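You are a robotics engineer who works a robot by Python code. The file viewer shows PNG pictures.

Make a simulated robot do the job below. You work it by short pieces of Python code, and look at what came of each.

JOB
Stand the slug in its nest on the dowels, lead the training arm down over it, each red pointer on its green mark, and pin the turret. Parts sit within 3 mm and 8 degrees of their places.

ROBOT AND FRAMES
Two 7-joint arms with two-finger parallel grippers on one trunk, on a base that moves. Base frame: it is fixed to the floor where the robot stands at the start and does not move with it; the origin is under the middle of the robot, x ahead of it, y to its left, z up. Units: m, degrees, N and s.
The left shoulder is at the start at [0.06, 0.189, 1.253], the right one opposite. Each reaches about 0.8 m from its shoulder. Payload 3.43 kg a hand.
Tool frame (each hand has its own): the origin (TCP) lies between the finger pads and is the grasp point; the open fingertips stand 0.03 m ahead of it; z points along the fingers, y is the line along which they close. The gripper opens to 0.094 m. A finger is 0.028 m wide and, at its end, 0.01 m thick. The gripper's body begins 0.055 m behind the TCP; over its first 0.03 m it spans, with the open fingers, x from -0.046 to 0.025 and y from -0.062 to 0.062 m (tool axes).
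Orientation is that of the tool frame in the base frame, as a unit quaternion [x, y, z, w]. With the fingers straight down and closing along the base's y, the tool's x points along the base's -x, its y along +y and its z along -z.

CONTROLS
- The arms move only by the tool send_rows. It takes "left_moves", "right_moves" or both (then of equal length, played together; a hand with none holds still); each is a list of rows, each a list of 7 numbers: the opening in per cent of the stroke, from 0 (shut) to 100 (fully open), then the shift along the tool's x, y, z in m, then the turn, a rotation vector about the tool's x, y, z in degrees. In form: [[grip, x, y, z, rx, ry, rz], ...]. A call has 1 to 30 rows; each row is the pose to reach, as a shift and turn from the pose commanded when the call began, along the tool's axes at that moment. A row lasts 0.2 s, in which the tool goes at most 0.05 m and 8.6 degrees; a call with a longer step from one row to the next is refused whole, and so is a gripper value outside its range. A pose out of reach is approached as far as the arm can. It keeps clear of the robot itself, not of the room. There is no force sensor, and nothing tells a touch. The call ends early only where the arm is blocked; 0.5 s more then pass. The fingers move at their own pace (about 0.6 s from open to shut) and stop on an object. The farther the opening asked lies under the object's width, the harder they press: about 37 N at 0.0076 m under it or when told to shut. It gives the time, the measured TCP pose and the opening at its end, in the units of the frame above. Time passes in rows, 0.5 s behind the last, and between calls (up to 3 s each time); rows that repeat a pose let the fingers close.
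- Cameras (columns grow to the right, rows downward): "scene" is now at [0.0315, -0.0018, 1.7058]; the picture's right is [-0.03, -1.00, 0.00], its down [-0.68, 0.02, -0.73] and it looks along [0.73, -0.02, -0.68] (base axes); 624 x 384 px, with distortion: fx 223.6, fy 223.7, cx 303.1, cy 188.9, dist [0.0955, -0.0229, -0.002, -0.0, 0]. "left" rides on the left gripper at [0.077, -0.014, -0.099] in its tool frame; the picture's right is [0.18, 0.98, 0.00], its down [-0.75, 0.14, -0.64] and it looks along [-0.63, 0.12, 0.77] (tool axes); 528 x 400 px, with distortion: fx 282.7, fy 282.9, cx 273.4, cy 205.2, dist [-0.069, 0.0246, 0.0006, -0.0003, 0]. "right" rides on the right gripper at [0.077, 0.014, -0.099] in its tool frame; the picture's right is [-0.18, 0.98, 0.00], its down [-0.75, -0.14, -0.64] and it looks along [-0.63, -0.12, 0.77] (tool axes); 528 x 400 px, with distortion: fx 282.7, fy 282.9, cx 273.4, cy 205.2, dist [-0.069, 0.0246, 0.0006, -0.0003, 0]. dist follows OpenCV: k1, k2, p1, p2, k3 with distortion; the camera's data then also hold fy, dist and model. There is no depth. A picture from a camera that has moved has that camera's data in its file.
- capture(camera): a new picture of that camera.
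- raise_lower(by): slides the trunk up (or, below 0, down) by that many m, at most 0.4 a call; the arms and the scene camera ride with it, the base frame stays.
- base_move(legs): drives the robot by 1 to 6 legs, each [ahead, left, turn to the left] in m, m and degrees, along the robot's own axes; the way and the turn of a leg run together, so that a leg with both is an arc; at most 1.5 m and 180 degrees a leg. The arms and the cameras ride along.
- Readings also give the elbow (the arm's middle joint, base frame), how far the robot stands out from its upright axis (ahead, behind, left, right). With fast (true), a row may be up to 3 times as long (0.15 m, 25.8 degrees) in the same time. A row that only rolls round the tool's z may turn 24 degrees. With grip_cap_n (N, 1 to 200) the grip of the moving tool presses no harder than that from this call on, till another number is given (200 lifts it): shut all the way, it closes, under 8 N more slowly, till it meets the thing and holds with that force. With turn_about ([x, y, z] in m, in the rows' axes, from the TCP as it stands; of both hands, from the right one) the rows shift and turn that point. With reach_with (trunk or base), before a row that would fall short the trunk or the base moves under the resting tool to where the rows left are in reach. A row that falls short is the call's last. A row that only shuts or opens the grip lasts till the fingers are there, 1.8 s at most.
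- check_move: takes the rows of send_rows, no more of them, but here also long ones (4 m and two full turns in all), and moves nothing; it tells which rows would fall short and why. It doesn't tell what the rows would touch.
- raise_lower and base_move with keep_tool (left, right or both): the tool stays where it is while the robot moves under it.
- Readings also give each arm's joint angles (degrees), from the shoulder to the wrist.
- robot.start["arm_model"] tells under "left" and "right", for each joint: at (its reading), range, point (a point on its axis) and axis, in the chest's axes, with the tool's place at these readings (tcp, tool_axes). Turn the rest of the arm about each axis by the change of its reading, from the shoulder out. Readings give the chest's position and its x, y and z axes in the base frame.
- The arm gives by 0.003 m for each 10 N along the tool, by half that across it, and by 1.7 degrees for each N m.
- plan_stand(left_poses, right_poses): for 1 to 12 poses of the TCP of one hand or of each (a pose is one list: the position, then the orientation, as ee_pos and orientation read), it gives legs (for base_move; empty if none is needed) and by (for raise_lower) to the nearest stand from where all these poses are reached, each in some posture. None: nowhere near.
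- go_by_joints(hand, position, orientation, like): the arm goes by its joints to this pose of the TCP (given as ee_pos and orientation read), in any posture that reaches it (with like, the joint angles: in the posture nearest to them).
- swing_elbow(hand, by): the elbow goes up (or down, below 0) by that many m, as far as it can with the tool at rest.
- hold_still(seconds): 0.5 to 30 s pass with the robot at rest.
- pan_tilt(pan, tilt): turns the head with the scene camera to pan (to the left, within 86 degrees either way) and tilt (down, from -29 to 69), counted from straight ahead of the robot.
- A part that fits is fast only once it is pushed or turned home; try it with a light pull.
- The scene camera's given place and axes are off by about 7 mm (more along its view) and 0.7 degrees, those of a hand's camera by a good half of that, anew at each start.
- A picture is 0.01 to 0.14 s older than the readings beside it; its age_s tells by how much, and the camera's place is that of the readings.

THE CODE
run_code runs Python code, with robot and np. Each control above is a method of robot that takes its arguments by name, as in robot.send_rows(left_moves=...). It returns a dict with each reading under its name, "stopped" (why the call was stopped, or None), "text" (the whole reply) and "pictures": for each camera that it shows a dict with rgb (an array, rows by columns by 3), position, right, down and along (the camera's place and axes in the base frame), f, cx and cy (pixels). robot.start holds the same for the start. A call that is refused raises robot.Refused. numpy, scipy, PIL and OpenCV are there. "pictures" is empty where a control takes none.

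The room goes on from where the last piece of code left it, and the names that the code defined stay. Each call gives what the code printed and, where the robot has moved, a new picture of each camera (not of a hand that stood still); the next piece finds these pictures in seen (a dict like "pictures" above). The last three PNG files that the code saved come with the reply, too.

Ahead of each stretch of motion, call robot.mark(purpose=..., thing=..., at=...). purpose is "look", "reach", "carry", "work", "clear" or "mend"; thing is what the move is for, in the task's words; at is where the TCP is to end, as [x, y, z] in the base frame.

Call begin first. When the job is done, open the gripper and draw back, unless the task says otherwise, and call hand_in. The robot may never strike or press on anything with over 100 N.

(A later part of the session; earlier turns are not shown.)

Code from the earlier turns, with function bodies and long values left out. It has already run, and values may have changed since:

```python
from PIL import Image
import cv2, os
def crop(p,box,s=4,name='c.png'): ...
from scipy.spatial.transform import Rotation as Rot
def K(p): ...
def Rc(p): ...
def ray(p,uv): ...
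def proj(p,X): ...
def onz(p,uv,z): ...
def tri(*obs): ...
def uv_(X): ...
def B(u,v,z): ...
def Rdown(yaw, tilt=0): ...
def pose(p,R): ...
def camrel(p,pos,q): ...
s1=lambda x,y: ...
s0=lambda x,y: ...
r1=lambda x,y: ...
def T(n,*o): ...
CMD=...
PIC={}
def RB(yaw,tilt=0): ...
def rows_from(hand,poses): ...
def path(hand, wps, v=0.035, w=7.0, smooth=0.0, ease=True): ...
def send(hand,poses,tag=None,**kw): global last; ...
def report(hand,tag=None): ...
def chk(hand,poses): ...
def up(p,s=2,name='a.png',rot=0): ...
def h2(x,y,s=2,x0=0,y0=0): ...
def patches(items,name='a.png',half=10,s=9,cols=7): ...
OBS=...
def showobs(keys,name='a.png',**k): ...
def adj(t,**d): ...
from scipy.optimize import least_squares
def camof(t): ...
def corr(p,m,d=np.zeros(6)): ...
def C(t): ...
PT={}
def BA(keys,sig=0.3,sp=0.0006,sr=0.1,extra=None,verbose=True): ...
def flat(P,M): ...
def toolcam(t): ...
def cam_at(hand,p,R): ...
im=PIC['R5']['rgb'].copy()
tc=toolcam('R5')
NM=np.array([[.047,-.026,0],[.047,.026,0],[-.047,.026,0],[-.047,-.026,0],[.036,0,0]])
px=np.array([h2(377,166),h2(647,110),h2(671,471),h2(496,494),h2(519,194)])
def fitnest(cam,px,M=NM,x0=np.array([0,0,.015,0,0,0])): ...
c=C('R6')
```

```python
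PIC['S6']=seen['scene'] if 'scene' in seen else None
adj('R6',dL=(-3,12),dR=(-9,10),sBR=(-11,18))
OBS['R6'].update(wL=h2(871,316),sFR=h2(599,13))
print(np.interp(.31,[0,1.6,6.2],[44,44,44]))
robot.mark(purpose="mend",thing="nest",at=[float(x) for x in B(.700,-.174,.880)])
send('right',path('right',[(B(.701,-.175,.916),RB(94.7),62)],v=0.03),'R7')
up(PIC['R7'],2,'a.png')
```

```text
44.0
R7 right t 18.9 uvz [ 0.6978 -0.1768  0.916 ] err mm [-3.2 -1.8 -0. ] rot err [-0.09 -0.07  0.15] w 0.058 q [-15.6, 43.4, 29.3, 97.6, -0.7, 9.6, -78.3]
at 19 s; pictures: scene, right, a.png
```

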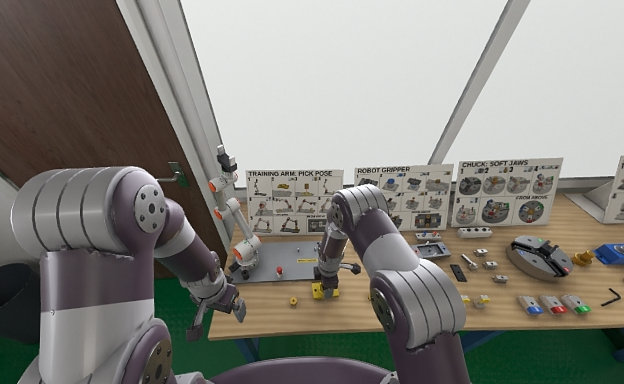

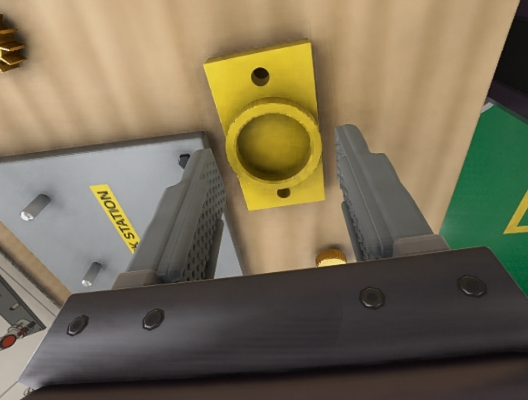

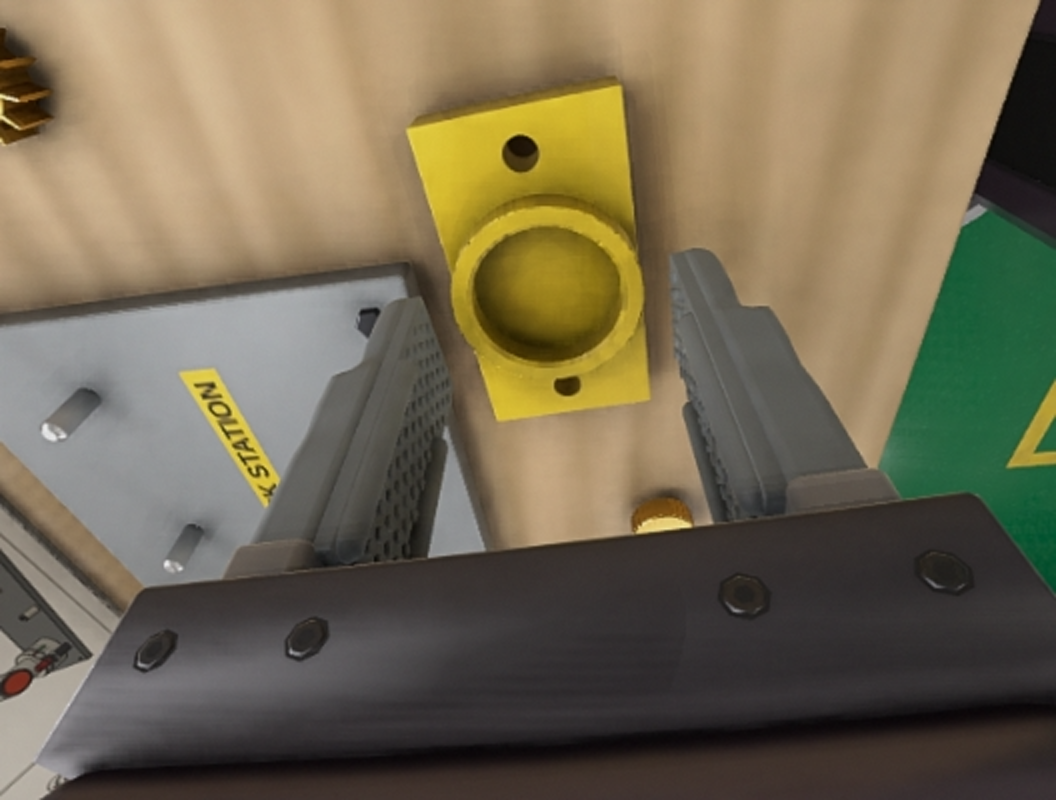

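```python
tc=toolcam('R7')
px=np.array([h2(407,129),h2(623,86),h2(650,401),h2(497,421),h2(520,153)])
print(fitnest(tc,px,x0=np.array([0,0,.05,0,0,0])))
for q in (h2(403,277),h2(486,548)): print('plate edge',onz(tc,q,.0512))
OBS['R7']=dict(dR=h2(53,432),dL=h2(173,566),pFR=h2(403,277))
showobs(['R7'],'b.png',cols=3,half=15)
for t in ('R2','R3','R4','R5','R6','R7'):
    p=PIC[t];tcn=toolcam(t);c=C(t)
    R=Rot.from_matrix(Rc(c)@Rc(tcn).T);pp=c['position']-R.apply(tcn['position'])
    print(t,'cam-derived minus cmd',np.round(1000*uv_(pp-p['cmd'][0]),1),np.round(uv_((R*p['cmd'][1].inv()).as_rotvec(degrees=True)),2),' reading minus cmd',np.round(1000*uv_(p['ee'][0]-p['cmd'][0]),1))
```

```text
(array([-0.0012, -0.001 ,  0.0484]), array([-0.8146, -0.2786,  0.2731]), array([-0.2, -0.4, -0.4, -0.2,  0.2, -0. , -0.2, -0.1,  0.7,  0.7]))
plate edge [ 0.0076 -0.0415  0.0512]
plate edge [-0.1192 -0.0496  0.0512]
R2 cam-derived minus cmd [-0.8 -0.2  0.2] [-0.14 -0.05 -0.03]  reading minus cmd [-1.9  1.1  1. ]
R3 cam-derived minus cmd [-0.7 -0.6  0.6] [-0.18 -0.23 -0.06]  reading minus cmd [-1.1 -1.1  1. ]
R4 cam-derived minus cmd [-0.9  0.8  0.5] [-0.33  0.12 -0.04]  reading minus cmd [-0.8  1.   1.3]
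R5 cam-derived minus cmd [-2.8  1.5  0.6] [-0.29  0.19 -0.07]  reading minus cmd [-1.4  0.9  0.9]
R6 cam-derived minus cmd [-3.   1.   0.1] [-0.3  -0.15  0.13]  reading minus cmd [-1.3  0.2 -0.7]
R7 cam-derived minus cmd [-2.6 -1.5  0.7] [-0.08 -0.12  0.12]  reading minus cmd [-3.2 -1.8 -0. ]
at 19 s; pictures: b.png
```

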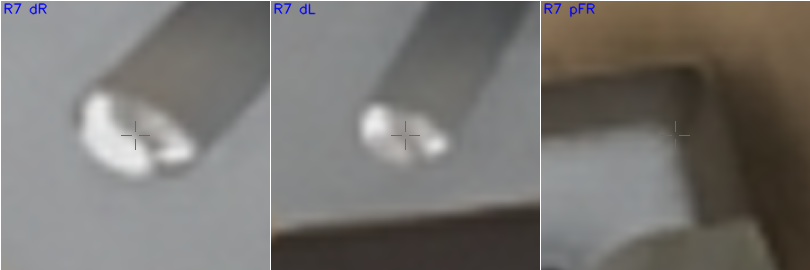

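```python
def tshift(hand,d,rv=(0,0,0),g=None):
    p,R,g0=CMD[hand];return (p+R.apply(d),R*Rot.from_rotvec(rv,degrees=True),g0 if g is None else g)
send('right',path('right',[tshift('right',[-.001,-.0006,.0225])],v=0.015),'R8')
crop(PIC['R8'],(130,30,400,280),4,'a.png')
```

```text
R8 right t 20.0 uvz [ 0.6985 -0.1733  0.8941] err mm [-3.   0.6  0.6] rot err [-0.09 -0.07  0.15] w 0.058 q [-15.8, 47.2, 29.8, 94.8, -0.8, 8.1, -77.9]
at 20 s; pictures: scene, right, a.png
```

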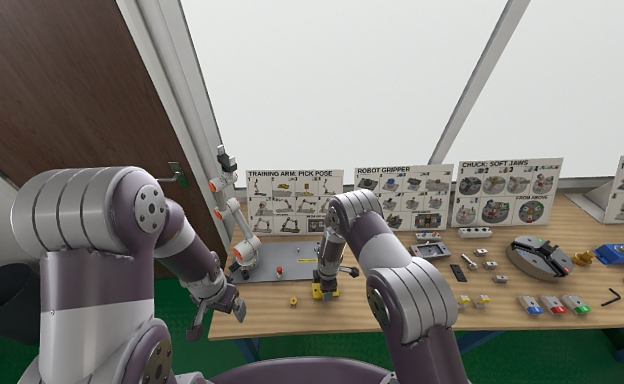

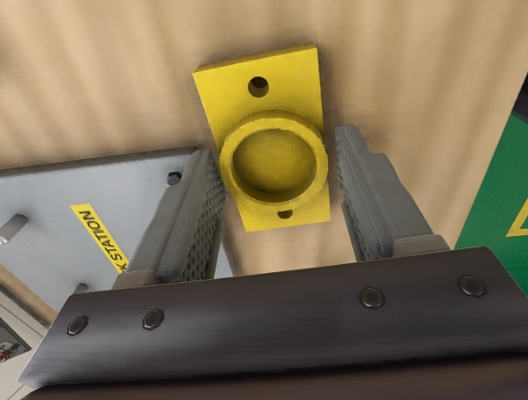

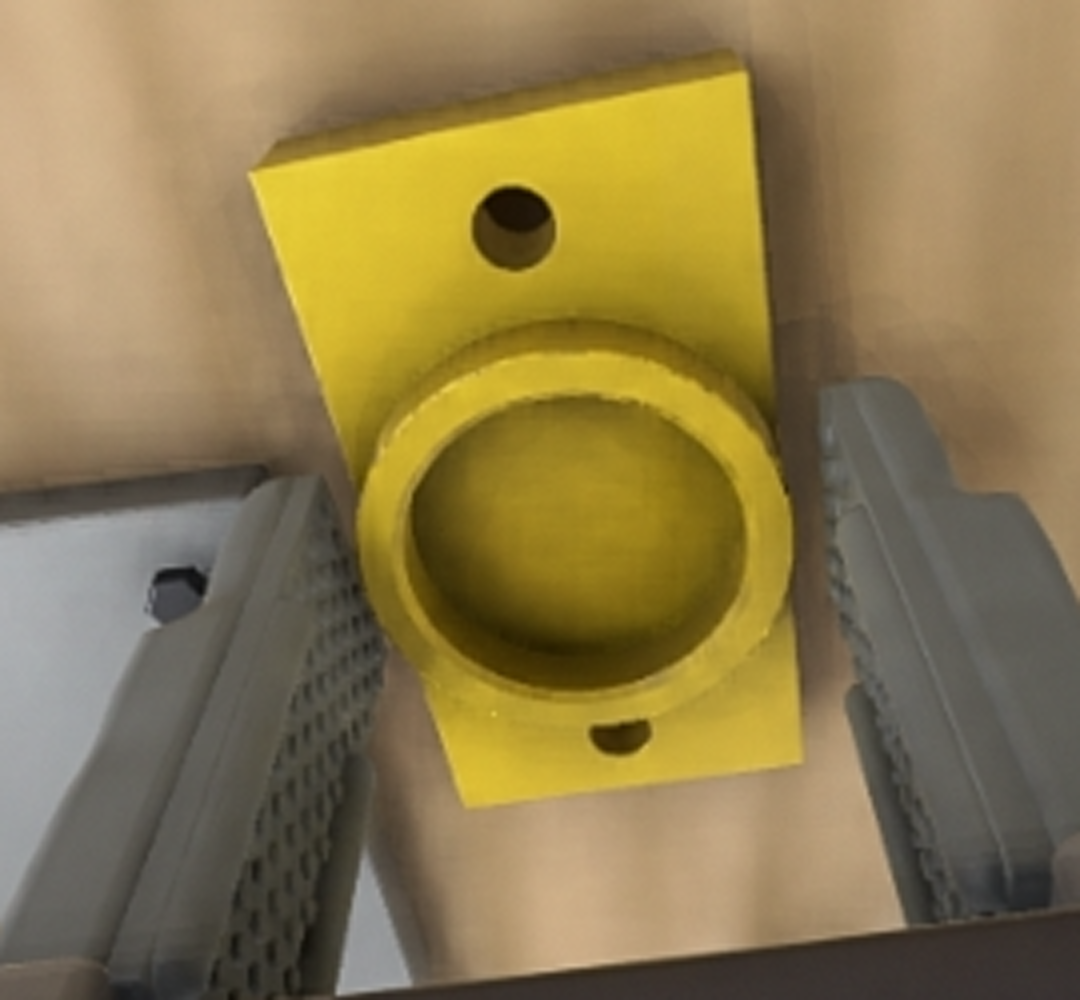

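```python
a=tshift('right',[0,0,.0138])
send('right',path('right',[a],v=0.012)+[a,(a[0],a[1],0),(a[0],a[1],0)],'R9')
def nestpx(t,x0):
    # fit the nest's top face by its four corners, refined on the yellow mask
    tc=toolcam(t);im=PIC[t]['rgb'].astype(np.float32)
    q=proj(tc,NM[:4]+x0).astype(np.float32).reshape(-1,1,2)
    g=np.ascontiguousarray(im[...,0]+im[...,1]-2*im[...,2])
    q=cv2.cornerSubPix(g,q,(4,4),(-1,-1),(3,50,1e-3))[:,0]
    return q,fitnest(tc,q,NM[:4],np.r_[x0,0,0,0])
print(nestpx('R9',np.array([0,0,.013])))
send('right',path('right',[tshift('right',[0,0,-.04])],v=0.015),'R10')
print(nestpx('R10',np.array([0,0,.013])))
crop(PIC['R9'],(130,30,400,280),3,'a.png');crop(PIC['R10'],(130,30,400,280),3,'b.png')
```

```text
R9 right t 21.7 uvz [ 0.7014 -0.174   0.8799] err mm [-0.1 -0.   0.2] rot err [-0.22  0.27  0.15] w 0.0515 q [-15.8, 49.8, 30.0, 92.7, -0.8, 7.7, -78.0]
(array([[185.7029,  83.1783],
       [323.8307,  55.5193],
       [336.9854, 236.2505],
       [246.083 , 248.7978]], dtype=float32), (array([0.0001, 0.0006, 0.0126]), array([ 0.4352,  0.0842, -0.1177]), array([ 0.1,  0.3,  0.1, -0.4, -0.5,  0.3,  0.3, -0.1])))
R10 right t 23.0 uvz [ 0.7013 -0.1732  0.9203] err mm [-0.2  0.7  0.6] rot err [-0.14  0.18  0.15] w 0.0515 q [-15.8, 42.9, 29.1, 97.3, -0.6, 10.8, -78.2]
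(array([[185.8626,  83.3441],
       [323.9187,  55.9712],
       [337.0303, 237.118 ],
       [245.6505, 248.6234]], dtype=float32), (array([0.    , 0.0007, 0.0126]), array([-0.2736,  0.0446, -0.0614]), array([-0. ,  0.1,  0.1, -0.2, -0.6,  0.2,  0.5, -0. ])))
at 23 s; pictures: scene, right, a.png, b.png
```

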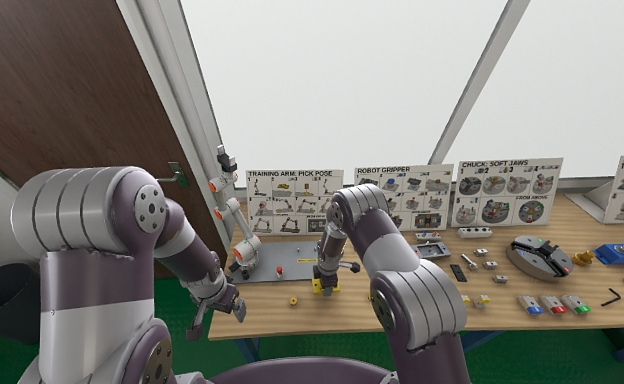

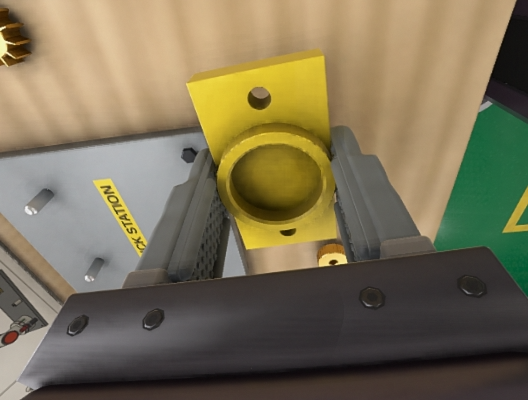

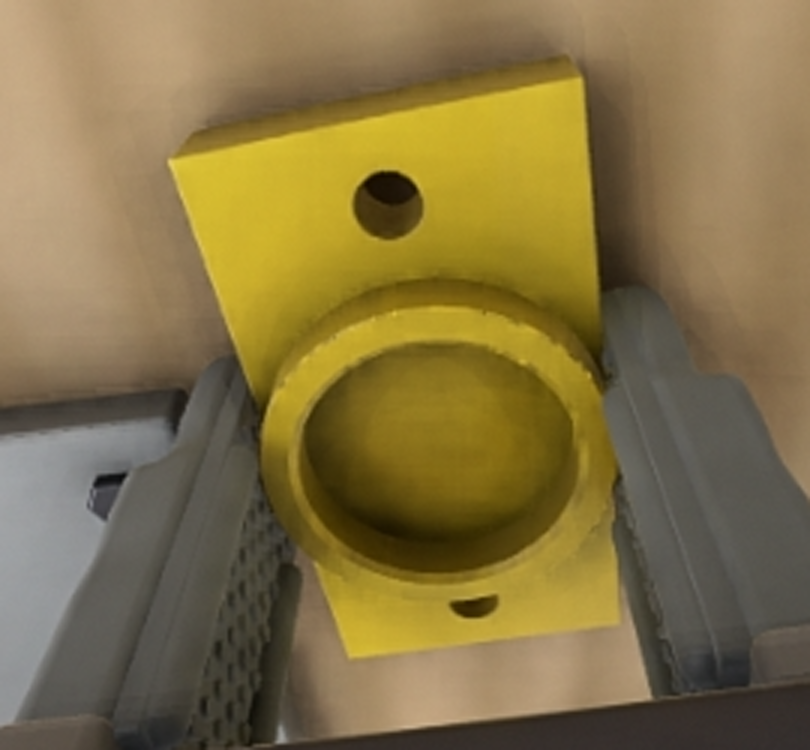

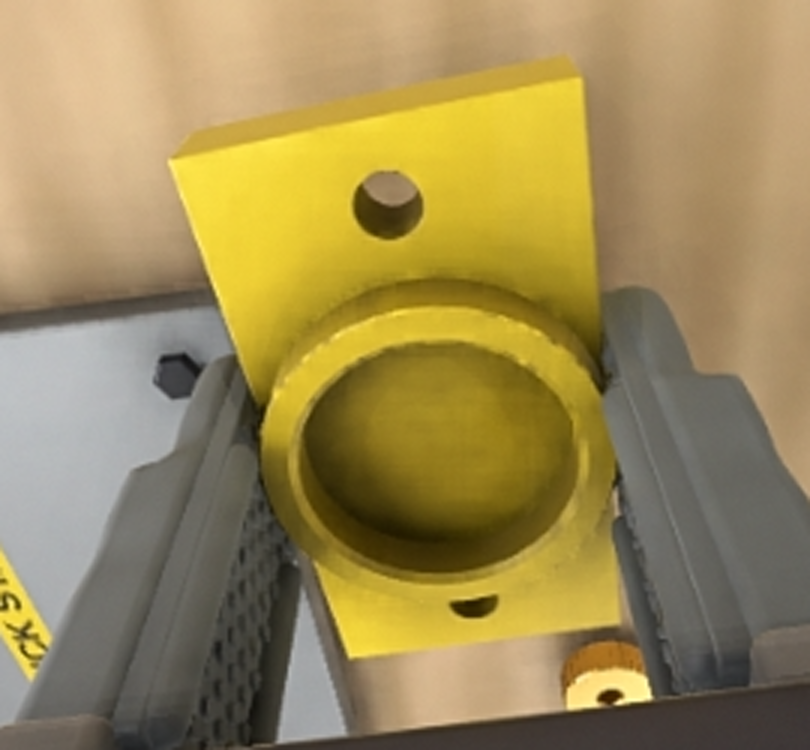

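```python
adj('R7',dR=(-3,3),dL=(-4,1),pFR=(-3,-8))
OBS['R10']={n:tuple(proj(C('R10'),PT[n])[0]) for n in ('dL','dR','sFR','wL')}
showobs(['R10'],'b.png',cols=4,half=15)
BA(['R0','R1','R2','R3','R4','R6','R7','L1','S1'],extra=flat)
d=uv_(PT['dL']-PT['dR']);print(d,np.degrees(np.arctan2(d[1],d[0])),uv_((PT['dL']+PT['dR'])/2))
```

```text
R0 rms 0.37 [] dp [0.1 0.1 0.1] [ 0.01 -0.04  0.01]
R1 rms 0.22 [('sFR', [0.7, -0.3])] dp [ 0.2 -0.3 -0.1] [-0.04 -0.03  0.02]
R2 rms 0.27 [('sFR', [1.0, 0.2])] dp [-0.3 -0.   0.4] [ 0.01  0.08 -0.  ]
R3 rms 0.22 [] dp [-0.   0.1 -0.3] [-0.01 -0.11  0.  ]
R4 rms 0.14 [] dp [-0.2 -0.2  0.6] [-0.   -0.01 -0.06]
R6 rms 0.20 [] dp [ 0.2 -0.3 -0.5] [-0.03  0.02  0.02]
R7 rms 0.13 [] dp [ 0.1  0.6 -0.2] [0.   0.03 0.02]
L1 rms 0.22 [] dp [-0.1  0.1  0.1] [-0.   -0.02  0.  ]
S1 rms 0.19 [] dp [ 0.  0. -0.] [-0.   -0.02  0.  ]
left [ 3.3  0.2 -2.1] [-0.16 -0.05 -0.05] sd [2.1 2.  2.4] [0.26 0.23 0.23]
right [-1.3  2.9  6.1] [ 0.25  0.1  -0.11] sd [0.9 2.  2.3] [0.13 0.15 0.15]
scene [ 0.4 -2.   2.5] [ 0.5   0.08 -0.1 ] sd [4.5 4.7 3.6] [0.3  0.27 0.27]
b1 [ 0.8598 -0.3451  0.8653] [1.9 1.3 3.5]
b2 [ 0.8955 -0.3489  0.8619] [7.5 1.3 7.6]
cBL [ 0.6914 -0.1486  0.8677] [0.7 0.8 3.1]
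cBR [ 0.7029 -0.242   0.8676] [0.8 0.8 3.1]
cFL [ 0.6402 -0.1547  0.8676] [0.6 0.7 3.1]
cFR [ 0.6514 -0.2485  0.8674] [0.7 0.8 3.1]
dL [ 0.8595 -0.0773  0.885 ] [1.1 1.3 3.2]
dR [ 0.8609 -0.1493  0.885 ] [1.1 1.2 3.2]
hL [ 0.6671 -0.1629  0.8676] [0.6 0.7 3.1]
hR [ 0.6758 -0.2344  0.8677] [0.7 0.8 3.1]
pFR [ 0.7411 -0.1806  0.8652] [0.8 1.  3.2]
sBR [ 0.8988 -0.1645  0.8665] [1.7 1.4 3.6]
sFR [ 0.7527 -0.1668  0.8686] [0.8 0.9 3.1]
wL [ 0.6631 -0.0589  0.8689] [0.7 0.9 3.1]
[-0.0013  0.072   0.    ] 91.05035148322222 [ 0.8602 -0.1133  0.885 ]
at 23 s; pictures: b.png
```

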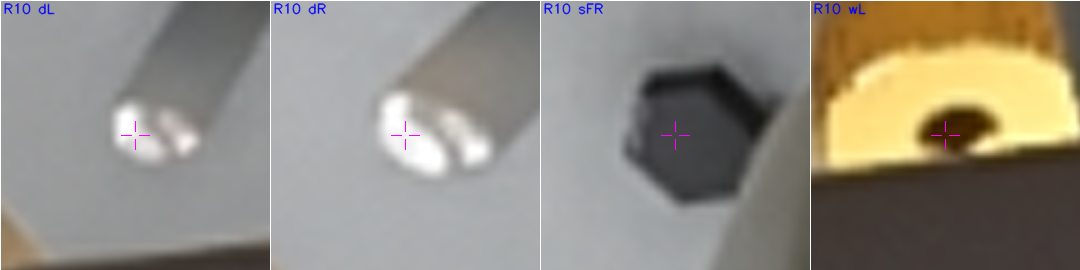

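```python
robot.mark(purpose="carry",thing="nest",at=[float(x) for x in B(.862,-.1136,.890)])
send('right',path('right',[(B(.85,-.118,.926),RB(91.0),0),(B(.8623,-.1136,.9135),RB(91.0),0)],v=0.025,smooth=.5),'R11')
up(PIC['R11'],2,'a.png');crop(PIC['R11'],(230,70,290,125),12,'b.png')
print(nestpx('R11',np.array([0,0,.013]))[1])
```

```text
R11 right t 25.3 uvz [ 0.8612 -0.1129  0.9152] err mm [-1.1  0.7  1.7] rot err [-0.18 -0.14  0.16] w 0.0515 q [-17.4, 71.9, 8.9, 55.8, -0.3, 43.3, -73.3]
(array([0.0003, 0.0004, 0.0129]), array([-0.05  , -0.2017, -0.0198]), array([ 0.1,  0.1, -0. , -0.1,  0.2,  0. , -0.3, -0.1]))
at 25 s; pictures: scene, right, a.png, b.png
```

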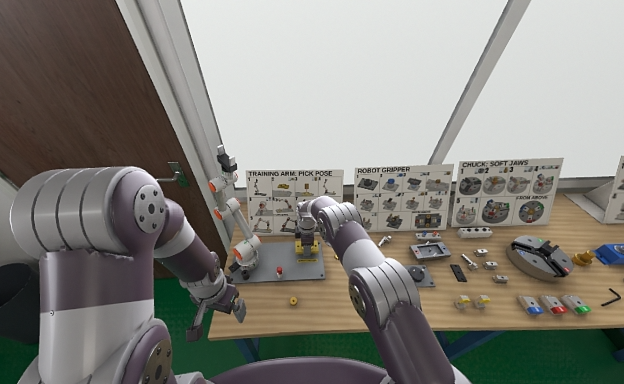

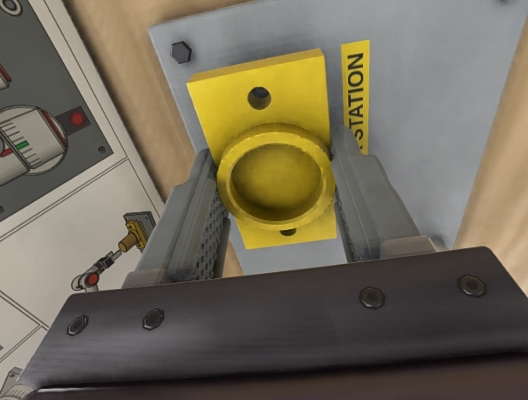

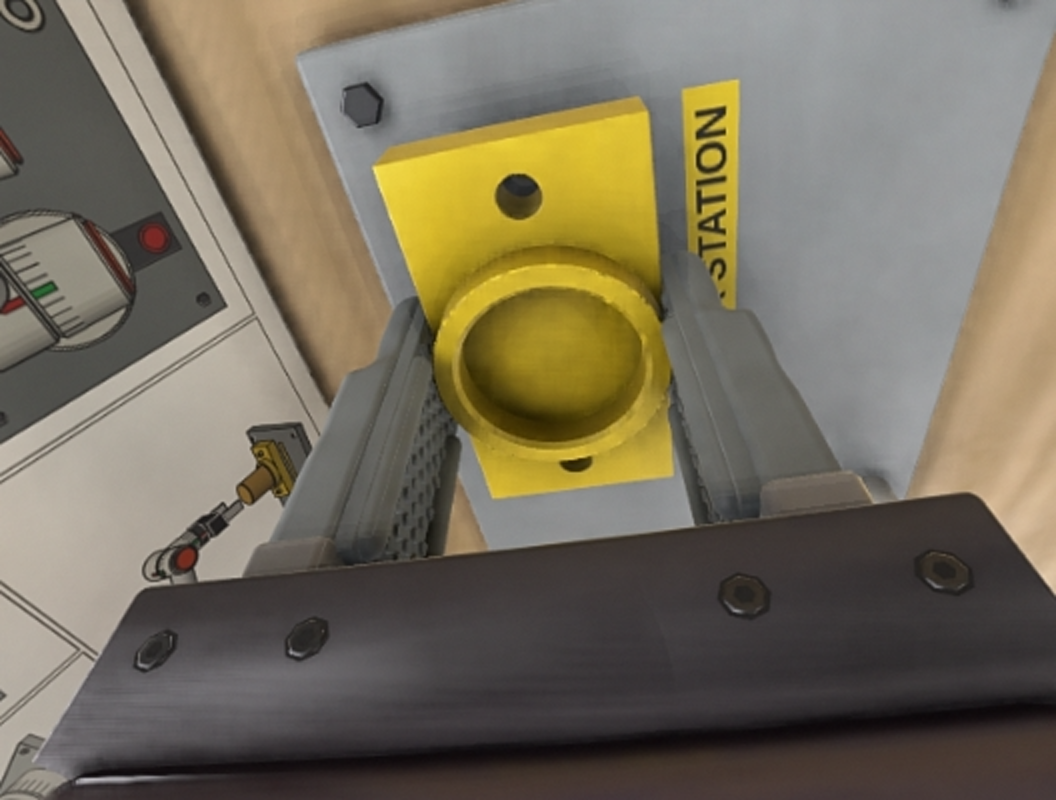

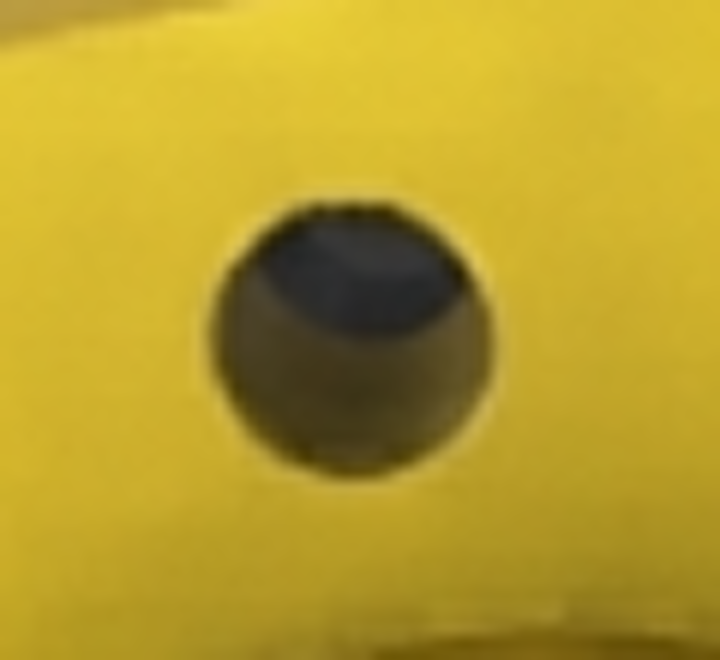

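```python
def subpix(t,q,w=3,ch='y'):
    im=PIC[t]['rgb'].astype(np.float32)
    g=im[...,0]+im[...,1]-2*im[...,2] if ch=='y' else im.mean(2)
    return tuple(cv2.cornerSubPix(np.ascontiguousarray(g),np.array([[q]],np.float32),(w,w),(-1,-1),(3,50,1e-3))[0,0].astype(float))
for t,a,b in (('R3',(169,354),(198,351)),('R4',(130,417),(163,414)),('R6',(364,102),(408,94)),('R7',(178,372),(215,368)),('R11',(682,88),(740,79)),('R2',(442,436),(455,420))):
    OBS.setdefault(t,{});OBS[t]['lbB']=subpix(t,h2(*a));OBS[t]['lbF']=subpix(t,h2(*b))
OBS['R11'].update(sBR=h2(358,106),pBR=h2(297,57));OBS['R6']['pBR']=h2(68,82)
patches([(t+n,PIC[t],OBS[t][n]) for t in ('R2','R3','R4','R6','R7','R11') for n in ('lbB','lbF','sBR','pBR') if n in OBS[t]],'a.png',half=14,s=7,cols=6)
BA(['R0','R1','R2','R3','R4','R6','R7','R11','L1','S1'],extra=flat)
def intool(t,X):
    tc=toolcam(t);c=C(t);return tc['position']+Rc(tc)@(Rc(c).T@(np.array(X)-c['position']))
print(intool('R11',PT['dR']),intool('R11',PT['dL']))
def circ(c,r,n=[0,0,1],k=60):
    n=np.array(n,float);n/=np.linalg.norm(n);a=np.cross(n,[1,0,0.] if abs(n[0])<.9 else [0,1.,0]);a/=np.linalg.norm(a);b=np.cross(n,a)
    t=np.linspace(0,2*np.pi,k);return np.array(c)+r*(np.outer(np.cos(t),a)+np.outer(np.sin(t),b))
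def overlay(cam,curves,box,s,name,img=None,gain=1):
    x0,y0,x1,y1=box;im=(cam['rgb'] if img is None else img)[y0:y1,x0:x1]
    im=cv2.resize(np.ascontiguousarray(np.clip(im*float(gain),0,255).astype(np.uint8)),None,fx=s,fy=s,interpolation=cv2.INTER_CUBIC)
    for cv_,col in curves:
        q=(proj(cam,cv_)-[x0,y0]+.5)*s-.5
        cv2.polylines(im,[np.round(q*8).astype(np.int32)],False,col,1,cv2.LINE_AA,3)
    Image.fromarray(im).save(name);return im
tc=toolcam('R11');dd=intool('R11',PT['dR'])
_=overlay(tc,[(circ([.0363,.0004,.0129],.0045),(255,0,0)),(circ([.0363,.0004,.0249],.0045),(255,0,0)),(circ(dd,.003),(0,255,0))],(235,65,285,120),14,'b.png',gain=2.5)
```

```text
R0 rms 0.37 [] dp [0.1 0.1 0.1] [ 0.02 -0.05  0.02]
R1 rms 0.21 [] dp [ 0.2 -0.3 -0.3] [-0.06 -0.02  0.02]
R2 rms 0.24 [('sFR', [0.9, 0.2])] dp [-0.4 -0.   0.3] [-0.    0.07 -0.01]
R3 rms 0.22 [] dp [-0.1  0.  -0.4] [-0.02 -0.1  -0.02]
R4 rms 0.16 [] dp [-0.3 -0.4  0.6] [ 0.01 -0.01 -0.04]
R6 rms 0.27 [] dp [ 0.5 -0.5 -0.8] [-0.06  0.05  0.05]
R7 rms 0.12 [] dp [-0.   0.5 -0.1] [-0.    0.04  0.  ]
R11 rms 0.11 [] dp [0.  0.5 0.5] [ 0.04 -0.   -0.01]
L1 rms 0.21 [] dp [-0.   0.1  0.1] [-0.   -0.02 -0.  ]
S1 rms 0.19 [] dp [ 0.  0. -0.] [-0.   -0.02 -0.  ]
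left [ 2.8  0.5 -1.8] [-0.14 -0.07 -0.02] sd [2.  2.  2.4] [0.25 0.22 0.22]
right [-1.4  3.2  6.2] [ 0.29  0.13 -0.05] sd [0.8 2.  2.3] [0.13 0.14 0.13]
scene [ 0.2 -2.   3.3] [ 0.48  0.11 -0.08] sd [4.5 4.7 3.5] [0.3  0.27 0.27]
b1 [ 0.8592 -0.345   0.8655] [1.8 1.2 3.5]
b2 [ 0.8952 -0.3489  0.8617] [7.5 1.2 7.6]
cBL [ 0.6912 -0.1488  0.8681] [0.6 0.7 3.1]
cBR [ 0.7026 -0.2419  0.8679] [0.7 0.8 3. ]
cFL [ 0.6401 -0.1548  0.868 ] [0.6 0.7 3. ]
cFR [ 0.6513 -0.2484  0.8678] [0.7 0.8 3.1]
dL [ 0.8594 -0.0776  0.885 ] [0.9 1.2 3.1]
dR [ 0.8607 -0.1494  0.885 ] [0.9 1.1 3.1]
hL [ 0.667 -0.163  0.868] [0.6 0.7 3. ]
hR [ 0.6756 -0.2343  0.868 ] [0.7 0.8 3.1]
lbB [ 0.8228 -0.1559  0.867 ] [0.8 1.  3.1]
lbF [ 0.8103 -0.1562  0.8671] [0.8 0.9 3.1]
pBR [ 0.9089 -0.1769  0.864 ] [1.3 1.2 3.5]
pFR [ 0.7409 -0.1806  0.8654] [0.8 1.  3.2]
sBR [ 0.8976 -0.1649  0.8676] [1.1 1.2 3.3]
sFR [ 0.7528 -0.1669  0.8683] [0.7 0.9 3.1]
wL [ 0.6632 -0.0589  0.8688] [0.6 0.8 3.1]
[0.037  0.0009 0.0296] [-0.0349  0.0007  0.0295]
at 25 s; pictures: a.png, b.png
```

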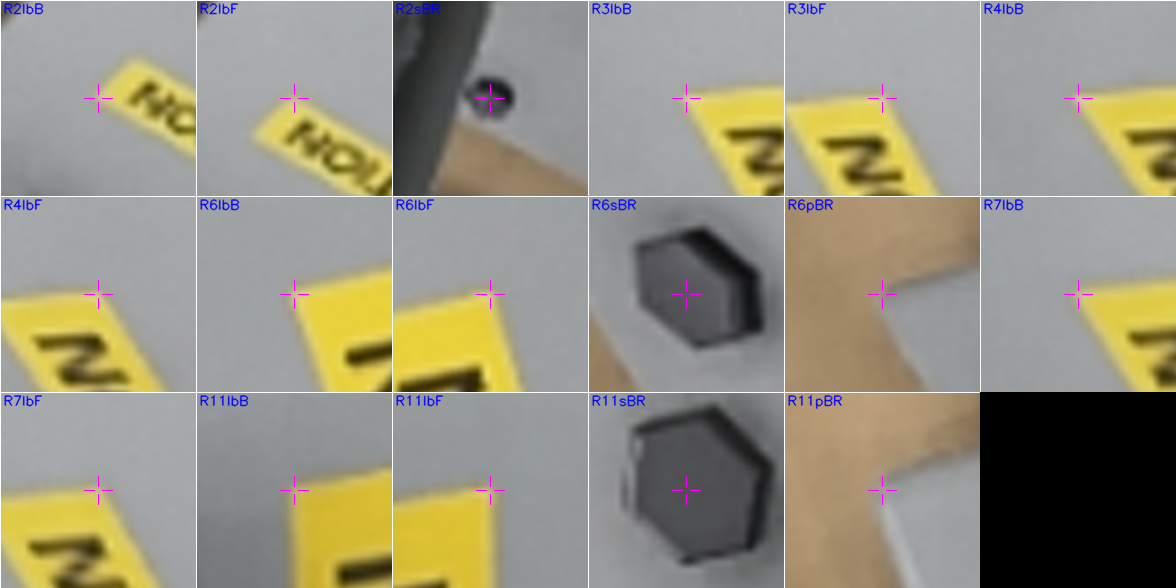

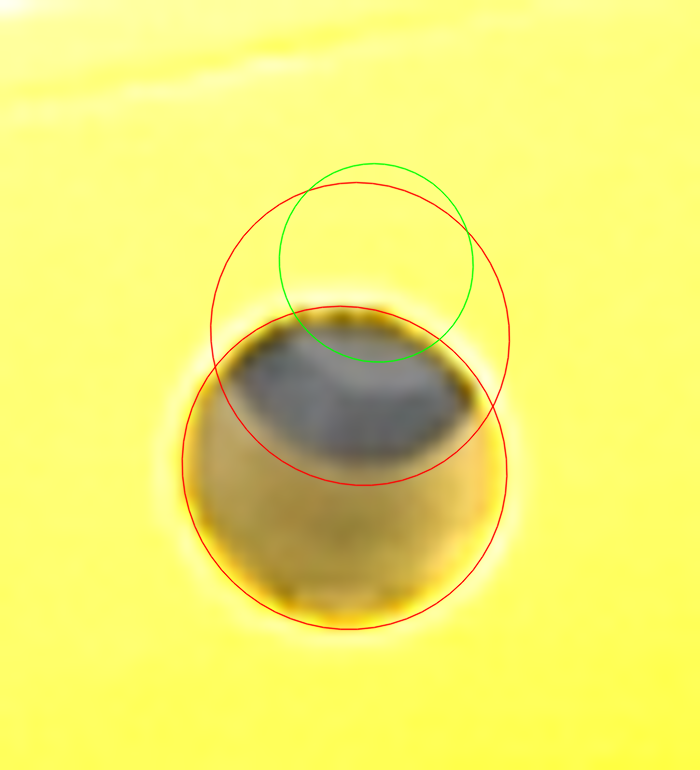

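```python
send('right',path('right',[tshift('right',[.0006,.0004,.003]),tshift('right',[.0006,.0004,.013])],v=0.005),'R12')
print(nestpx('R12',np.array([0,0,.013]))[1])
crop(PIC['R12'],(130,30,400,280),3,'a.png')
```

```text
R12 right t 26.4 uvz [ 0.8616 -0.1133  0.9006] err mm [-0.3  0.9  0.1] rot err [-0.09 -0.07  0.16] w 0.0515 q [-17.3, 73.9, 8.9, 54.4, -0.2, 42.6, -73.5]
(array([0.0001, 0.0005, 0.0127]), array([-0.125 , -0.1237,  0.0207]), array([ 0.1,  0.2, -0. , -0.2,  0.2,  0. , -0.3, -0.1]))
at 26 s; pictures: scene, right, a.png
```

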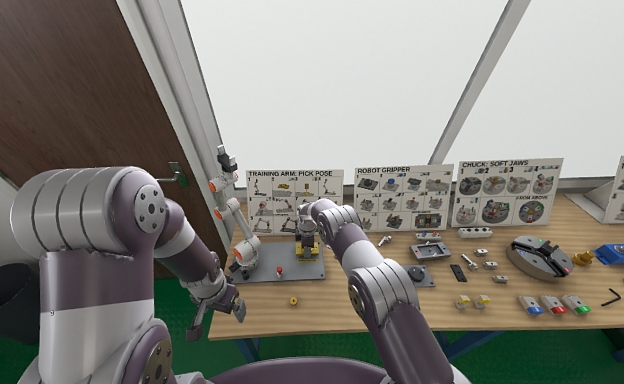

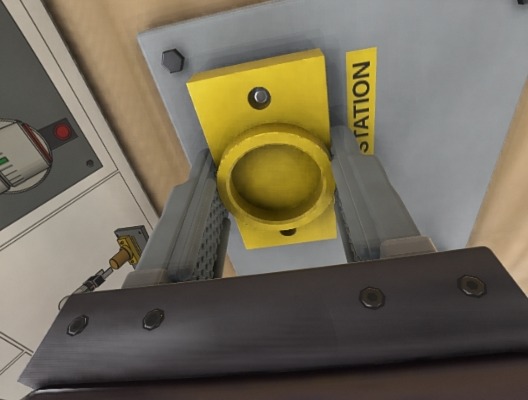

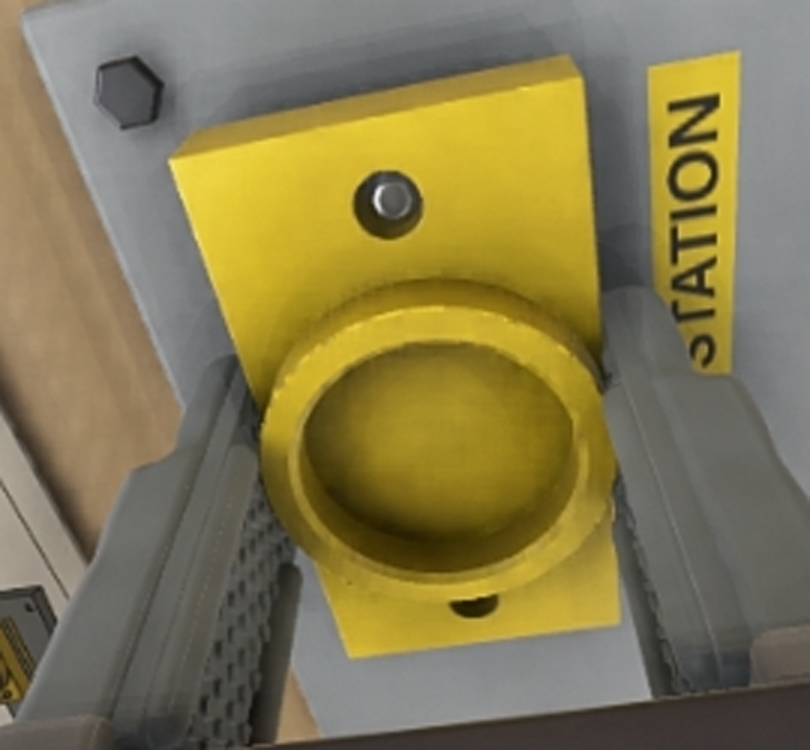

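```python
a=tshift('right',[0,0,.0135])
send('right',path('right',[a],v=0.006),'R13')
print(nestpx('R13',np.array([0,0,.013]))[1])
crop(PIC['R13'],(130,30,400,280),3,'a.png')
```

```text
R13 right t 27.4 uvz [ 0.8607 -0.1139  0.8924] err mm [-1.2  0.3  5.4] rot err [-0.07  0.09  0.32] w 0.0515 q [-17.3, 76.0, 8.4, 52.6, -0.1, 42.9, -73.6]
(array([0.    , 0.0005, 0.0128]), array([-0.1347, -0.168 ,  0.0239]), array([ 0.1,  0.2, -0. , -0.1,  0.2,  0. , -0.3, -0.1]))
at 27 s; pictures: scene, right, a.png
```

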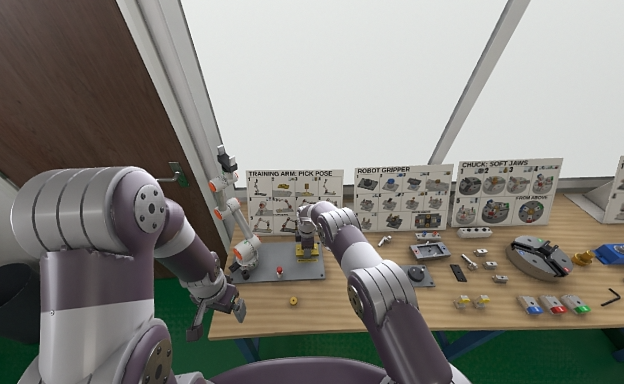

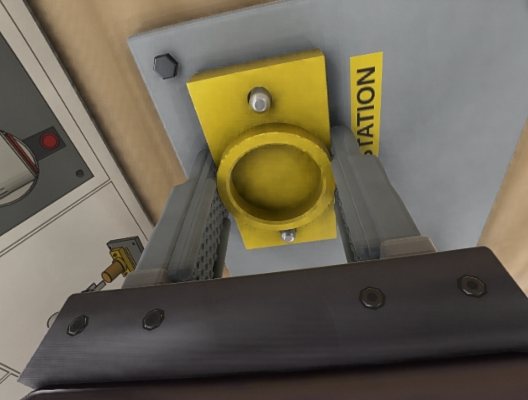

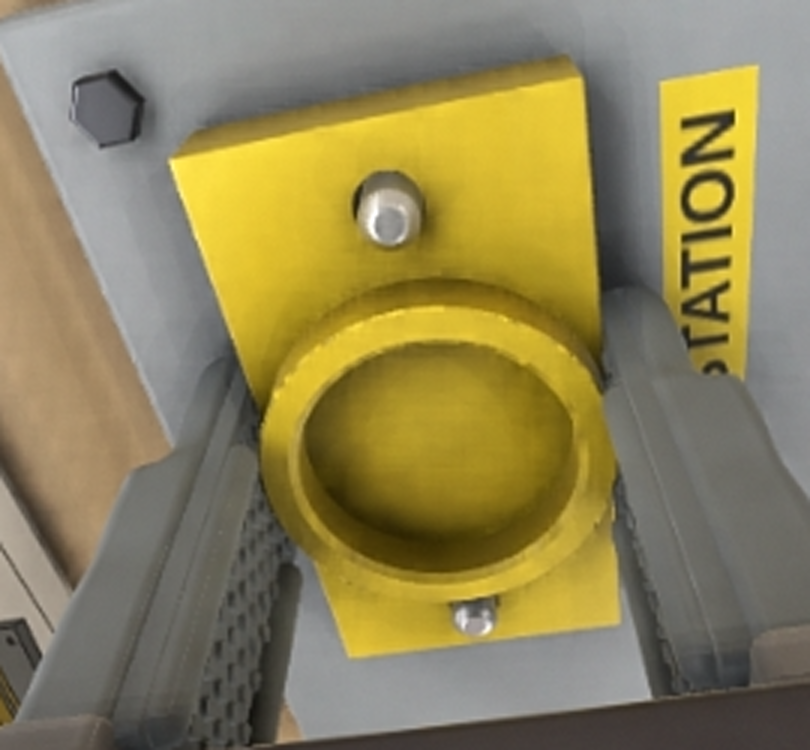

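```python
PIC['S13']=seen['scene']
crop(PIC['R1'],(95,85,175,165),10,'a.png');crop(PIC['S13'],(370,255,450,320),10,'b.png')
X,e=tri((C('S0'),s0(942,580)),(C('R1'),r1(88,230)),(C('S1'),(406,297.5)));print(uv_(X),e)
for q in (r1(135,305),r1(0,335)): print('kit plate',uv_(onz(C('R1'),q,.865)))
print('washer',uv_(onz(C('R1'),r1(342,197),.868)))
```

```text
[ 0.6551 -0.4456  0.8986] [0.0014 0.0006 0.0009]
kit plate [ 0.7086 -0.4626  0.865 ]
kit plate [ 0.7114 -0.5429  0.865 ]
washer [ 0.6727 -0.3391  0.868 ]
at 27 s; pictures: a.png, b.png
```

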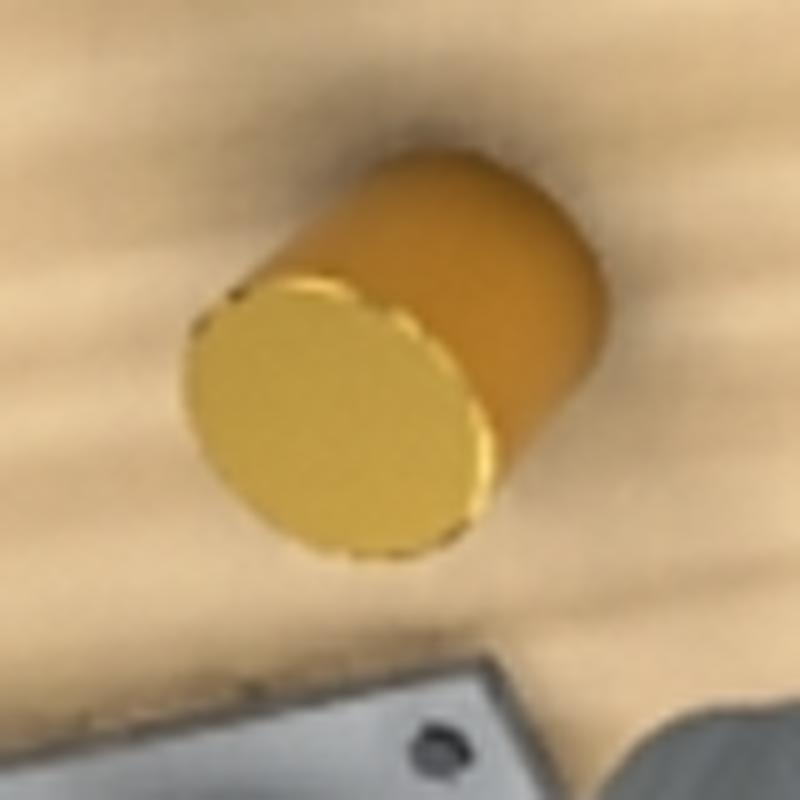

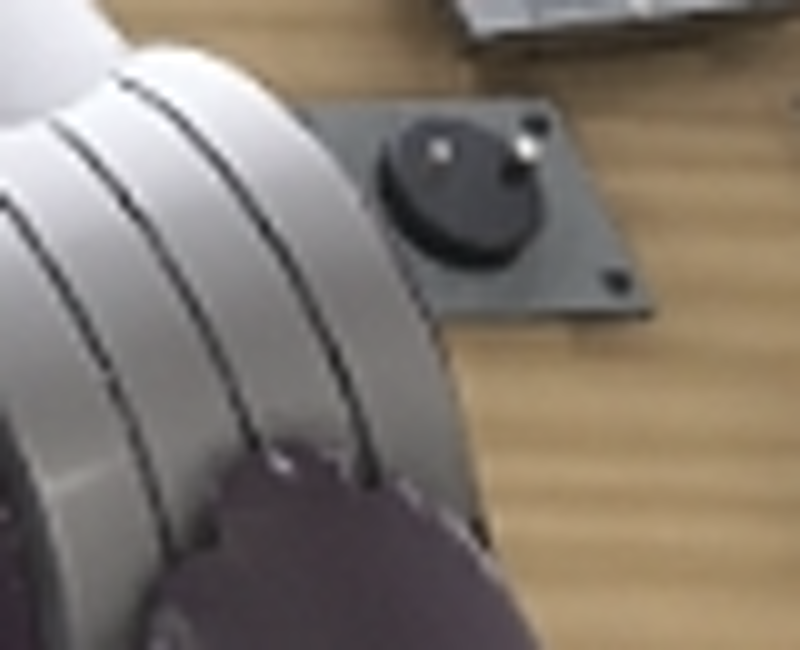

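```python
p,R,g=CMD['right']
robot.mark(purpose="clear",thing="nest",at=[float(x) for x in p+[0,0,.05]])
send('right',[(p+[0,0,.004],R,0),(p+[0,0,.004],R,68)])
robot.mark(purpose="reach",thing="slug",at=[float(x) for x in B(.656,-.446,.895)])
send('right',path('right',[(p+[0,0,.06],R,68),(B(.70,-.39,.965),RB(85),72),(B(.656,-.446,.948),RB(82),72)],v=0.04,smooth=.7),'R14')
up(PIC['R14'],2,'a.png')
```

```text
None right t 28.1 uvz [ 0.8609 -0.1144  0.8924] err mm [-1.1 -0.2  1.4] rot err [-0.07  0.09  0.32] w 0.0635 q [-17.3, 75.7, 8.6, 53.0, -0.1, 42.7, -73.6]
R14 right t 31.3 uvz [ 0.6564 -0.4458  0.9486] err mm [0.4 0.2 0.6] rot err [ 0.19 -0.29  0.1 ] w 0.0674 q [30.9, 38.1, 27.5, 103.7, 1.9, 10.6, -114.6]
at 31 s; pictures: scene, right, a.png
```

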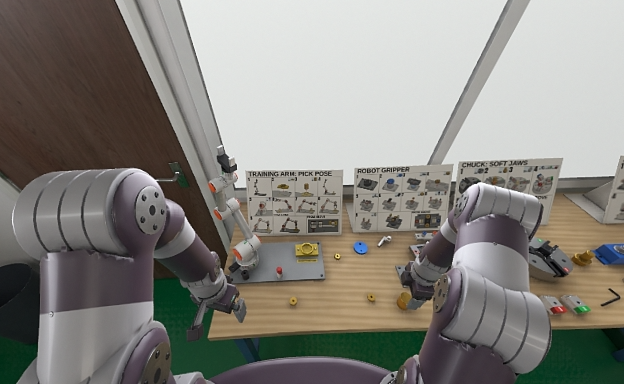

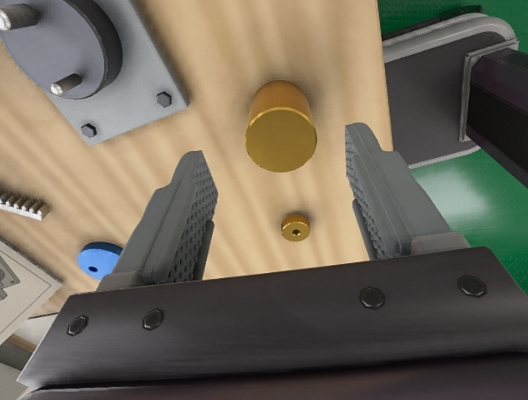

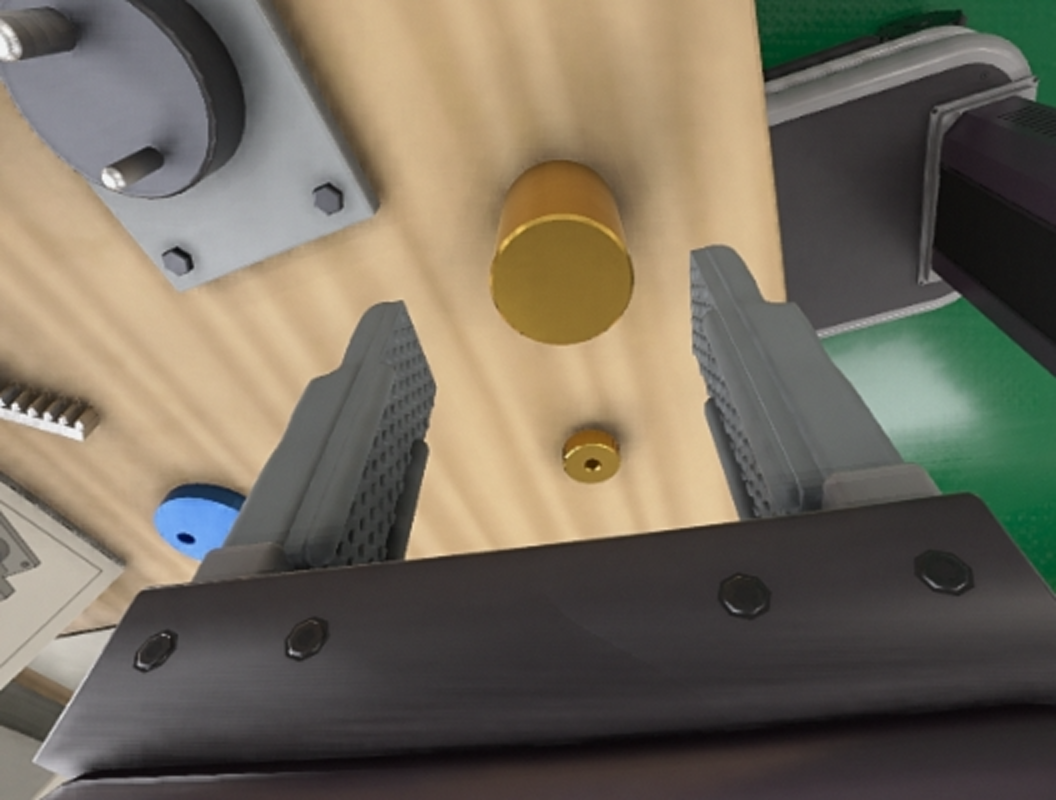

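```python
PIC['S14']=seen['scene']
c=C('R14')
top=[h2(*q) for q in [(490,280),(497,310),(520,334),(560,346),(600,336),(625,310),(634,277),(627,250),(600,223),(560,214),(520,226),(498,250)]]
bot=[h2(*q) for q in [(560,160),(530,168),(590,168),(512,186),(610,188)]]
def circfit(cam,px,z):
    P=np.array([onz(cam,q,z) for q in px]);f=lambda x:np.linalg.norm(P[:,:2]-x[:2],axis=1)-x[2]
    s=least_squares(f,np.r_[P[:,:2].mean(0),.02]);return np.r_[s.x[:2],z],s.x[2]
for z in (.895,.899,.903,.907):
    X,rr=circfit(c,top,z);P=np.array([onz(c,q,.856) for q in bot]);print(z,uv_(X),rr,np.linalg.norm(P[:,:2]-X[:2],axis=1), uv_(onz(C('R1'),h2(338,418,10,95,85),z)))
```

```text
0.895 [ 0.6523 -0.4409  0.895 ] 0.021162583444867343 [0.0243 0.0239 0.0238 0.0226 0.0225] [ 0.6559 -0.4492  0.895 ]
0.899 [ 0.6518 -0.4429  0.899 ] 0.020597887718930476 [0.0222 0.022  0.0219 0.0211 0.0212] [ 0.6545 -0.4467  0.899 ]
0.903 [ 0.6512 -0.4449  0.903 ] 0.020033191992995667 [0.0202 0.0201 0.0202 0.0197 0.02  ] [ 0.6532 -0.4442  0.903 ]
0.907 [ 0.6507 -0.4469  0.907 ] 0.01946849626705887 [0.0181 0.0183 0.0184 0.0185 0.0191] [ 0.6519 -0.4418  0.907 ]
at 31 s; pictures: none, as the robot has not moved
```

```python
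tc=toolcam('R10')
cs=[]
for z,rr,col in ((.0047,.0250,(255,0,0)),(.0047,.0205,(0,0,255)),(.0127,.0205,(0,160,0))):
    cs.append((circ([.0001,.0005,z],rr),col))
_=overlay(tc,cs,(205,110,350,245),8,'a.png')
crop(PIC['R10'],(205,110,350,245),8,'b.png')
```

```text
at 31 s; pictures: a.png, b.png
```

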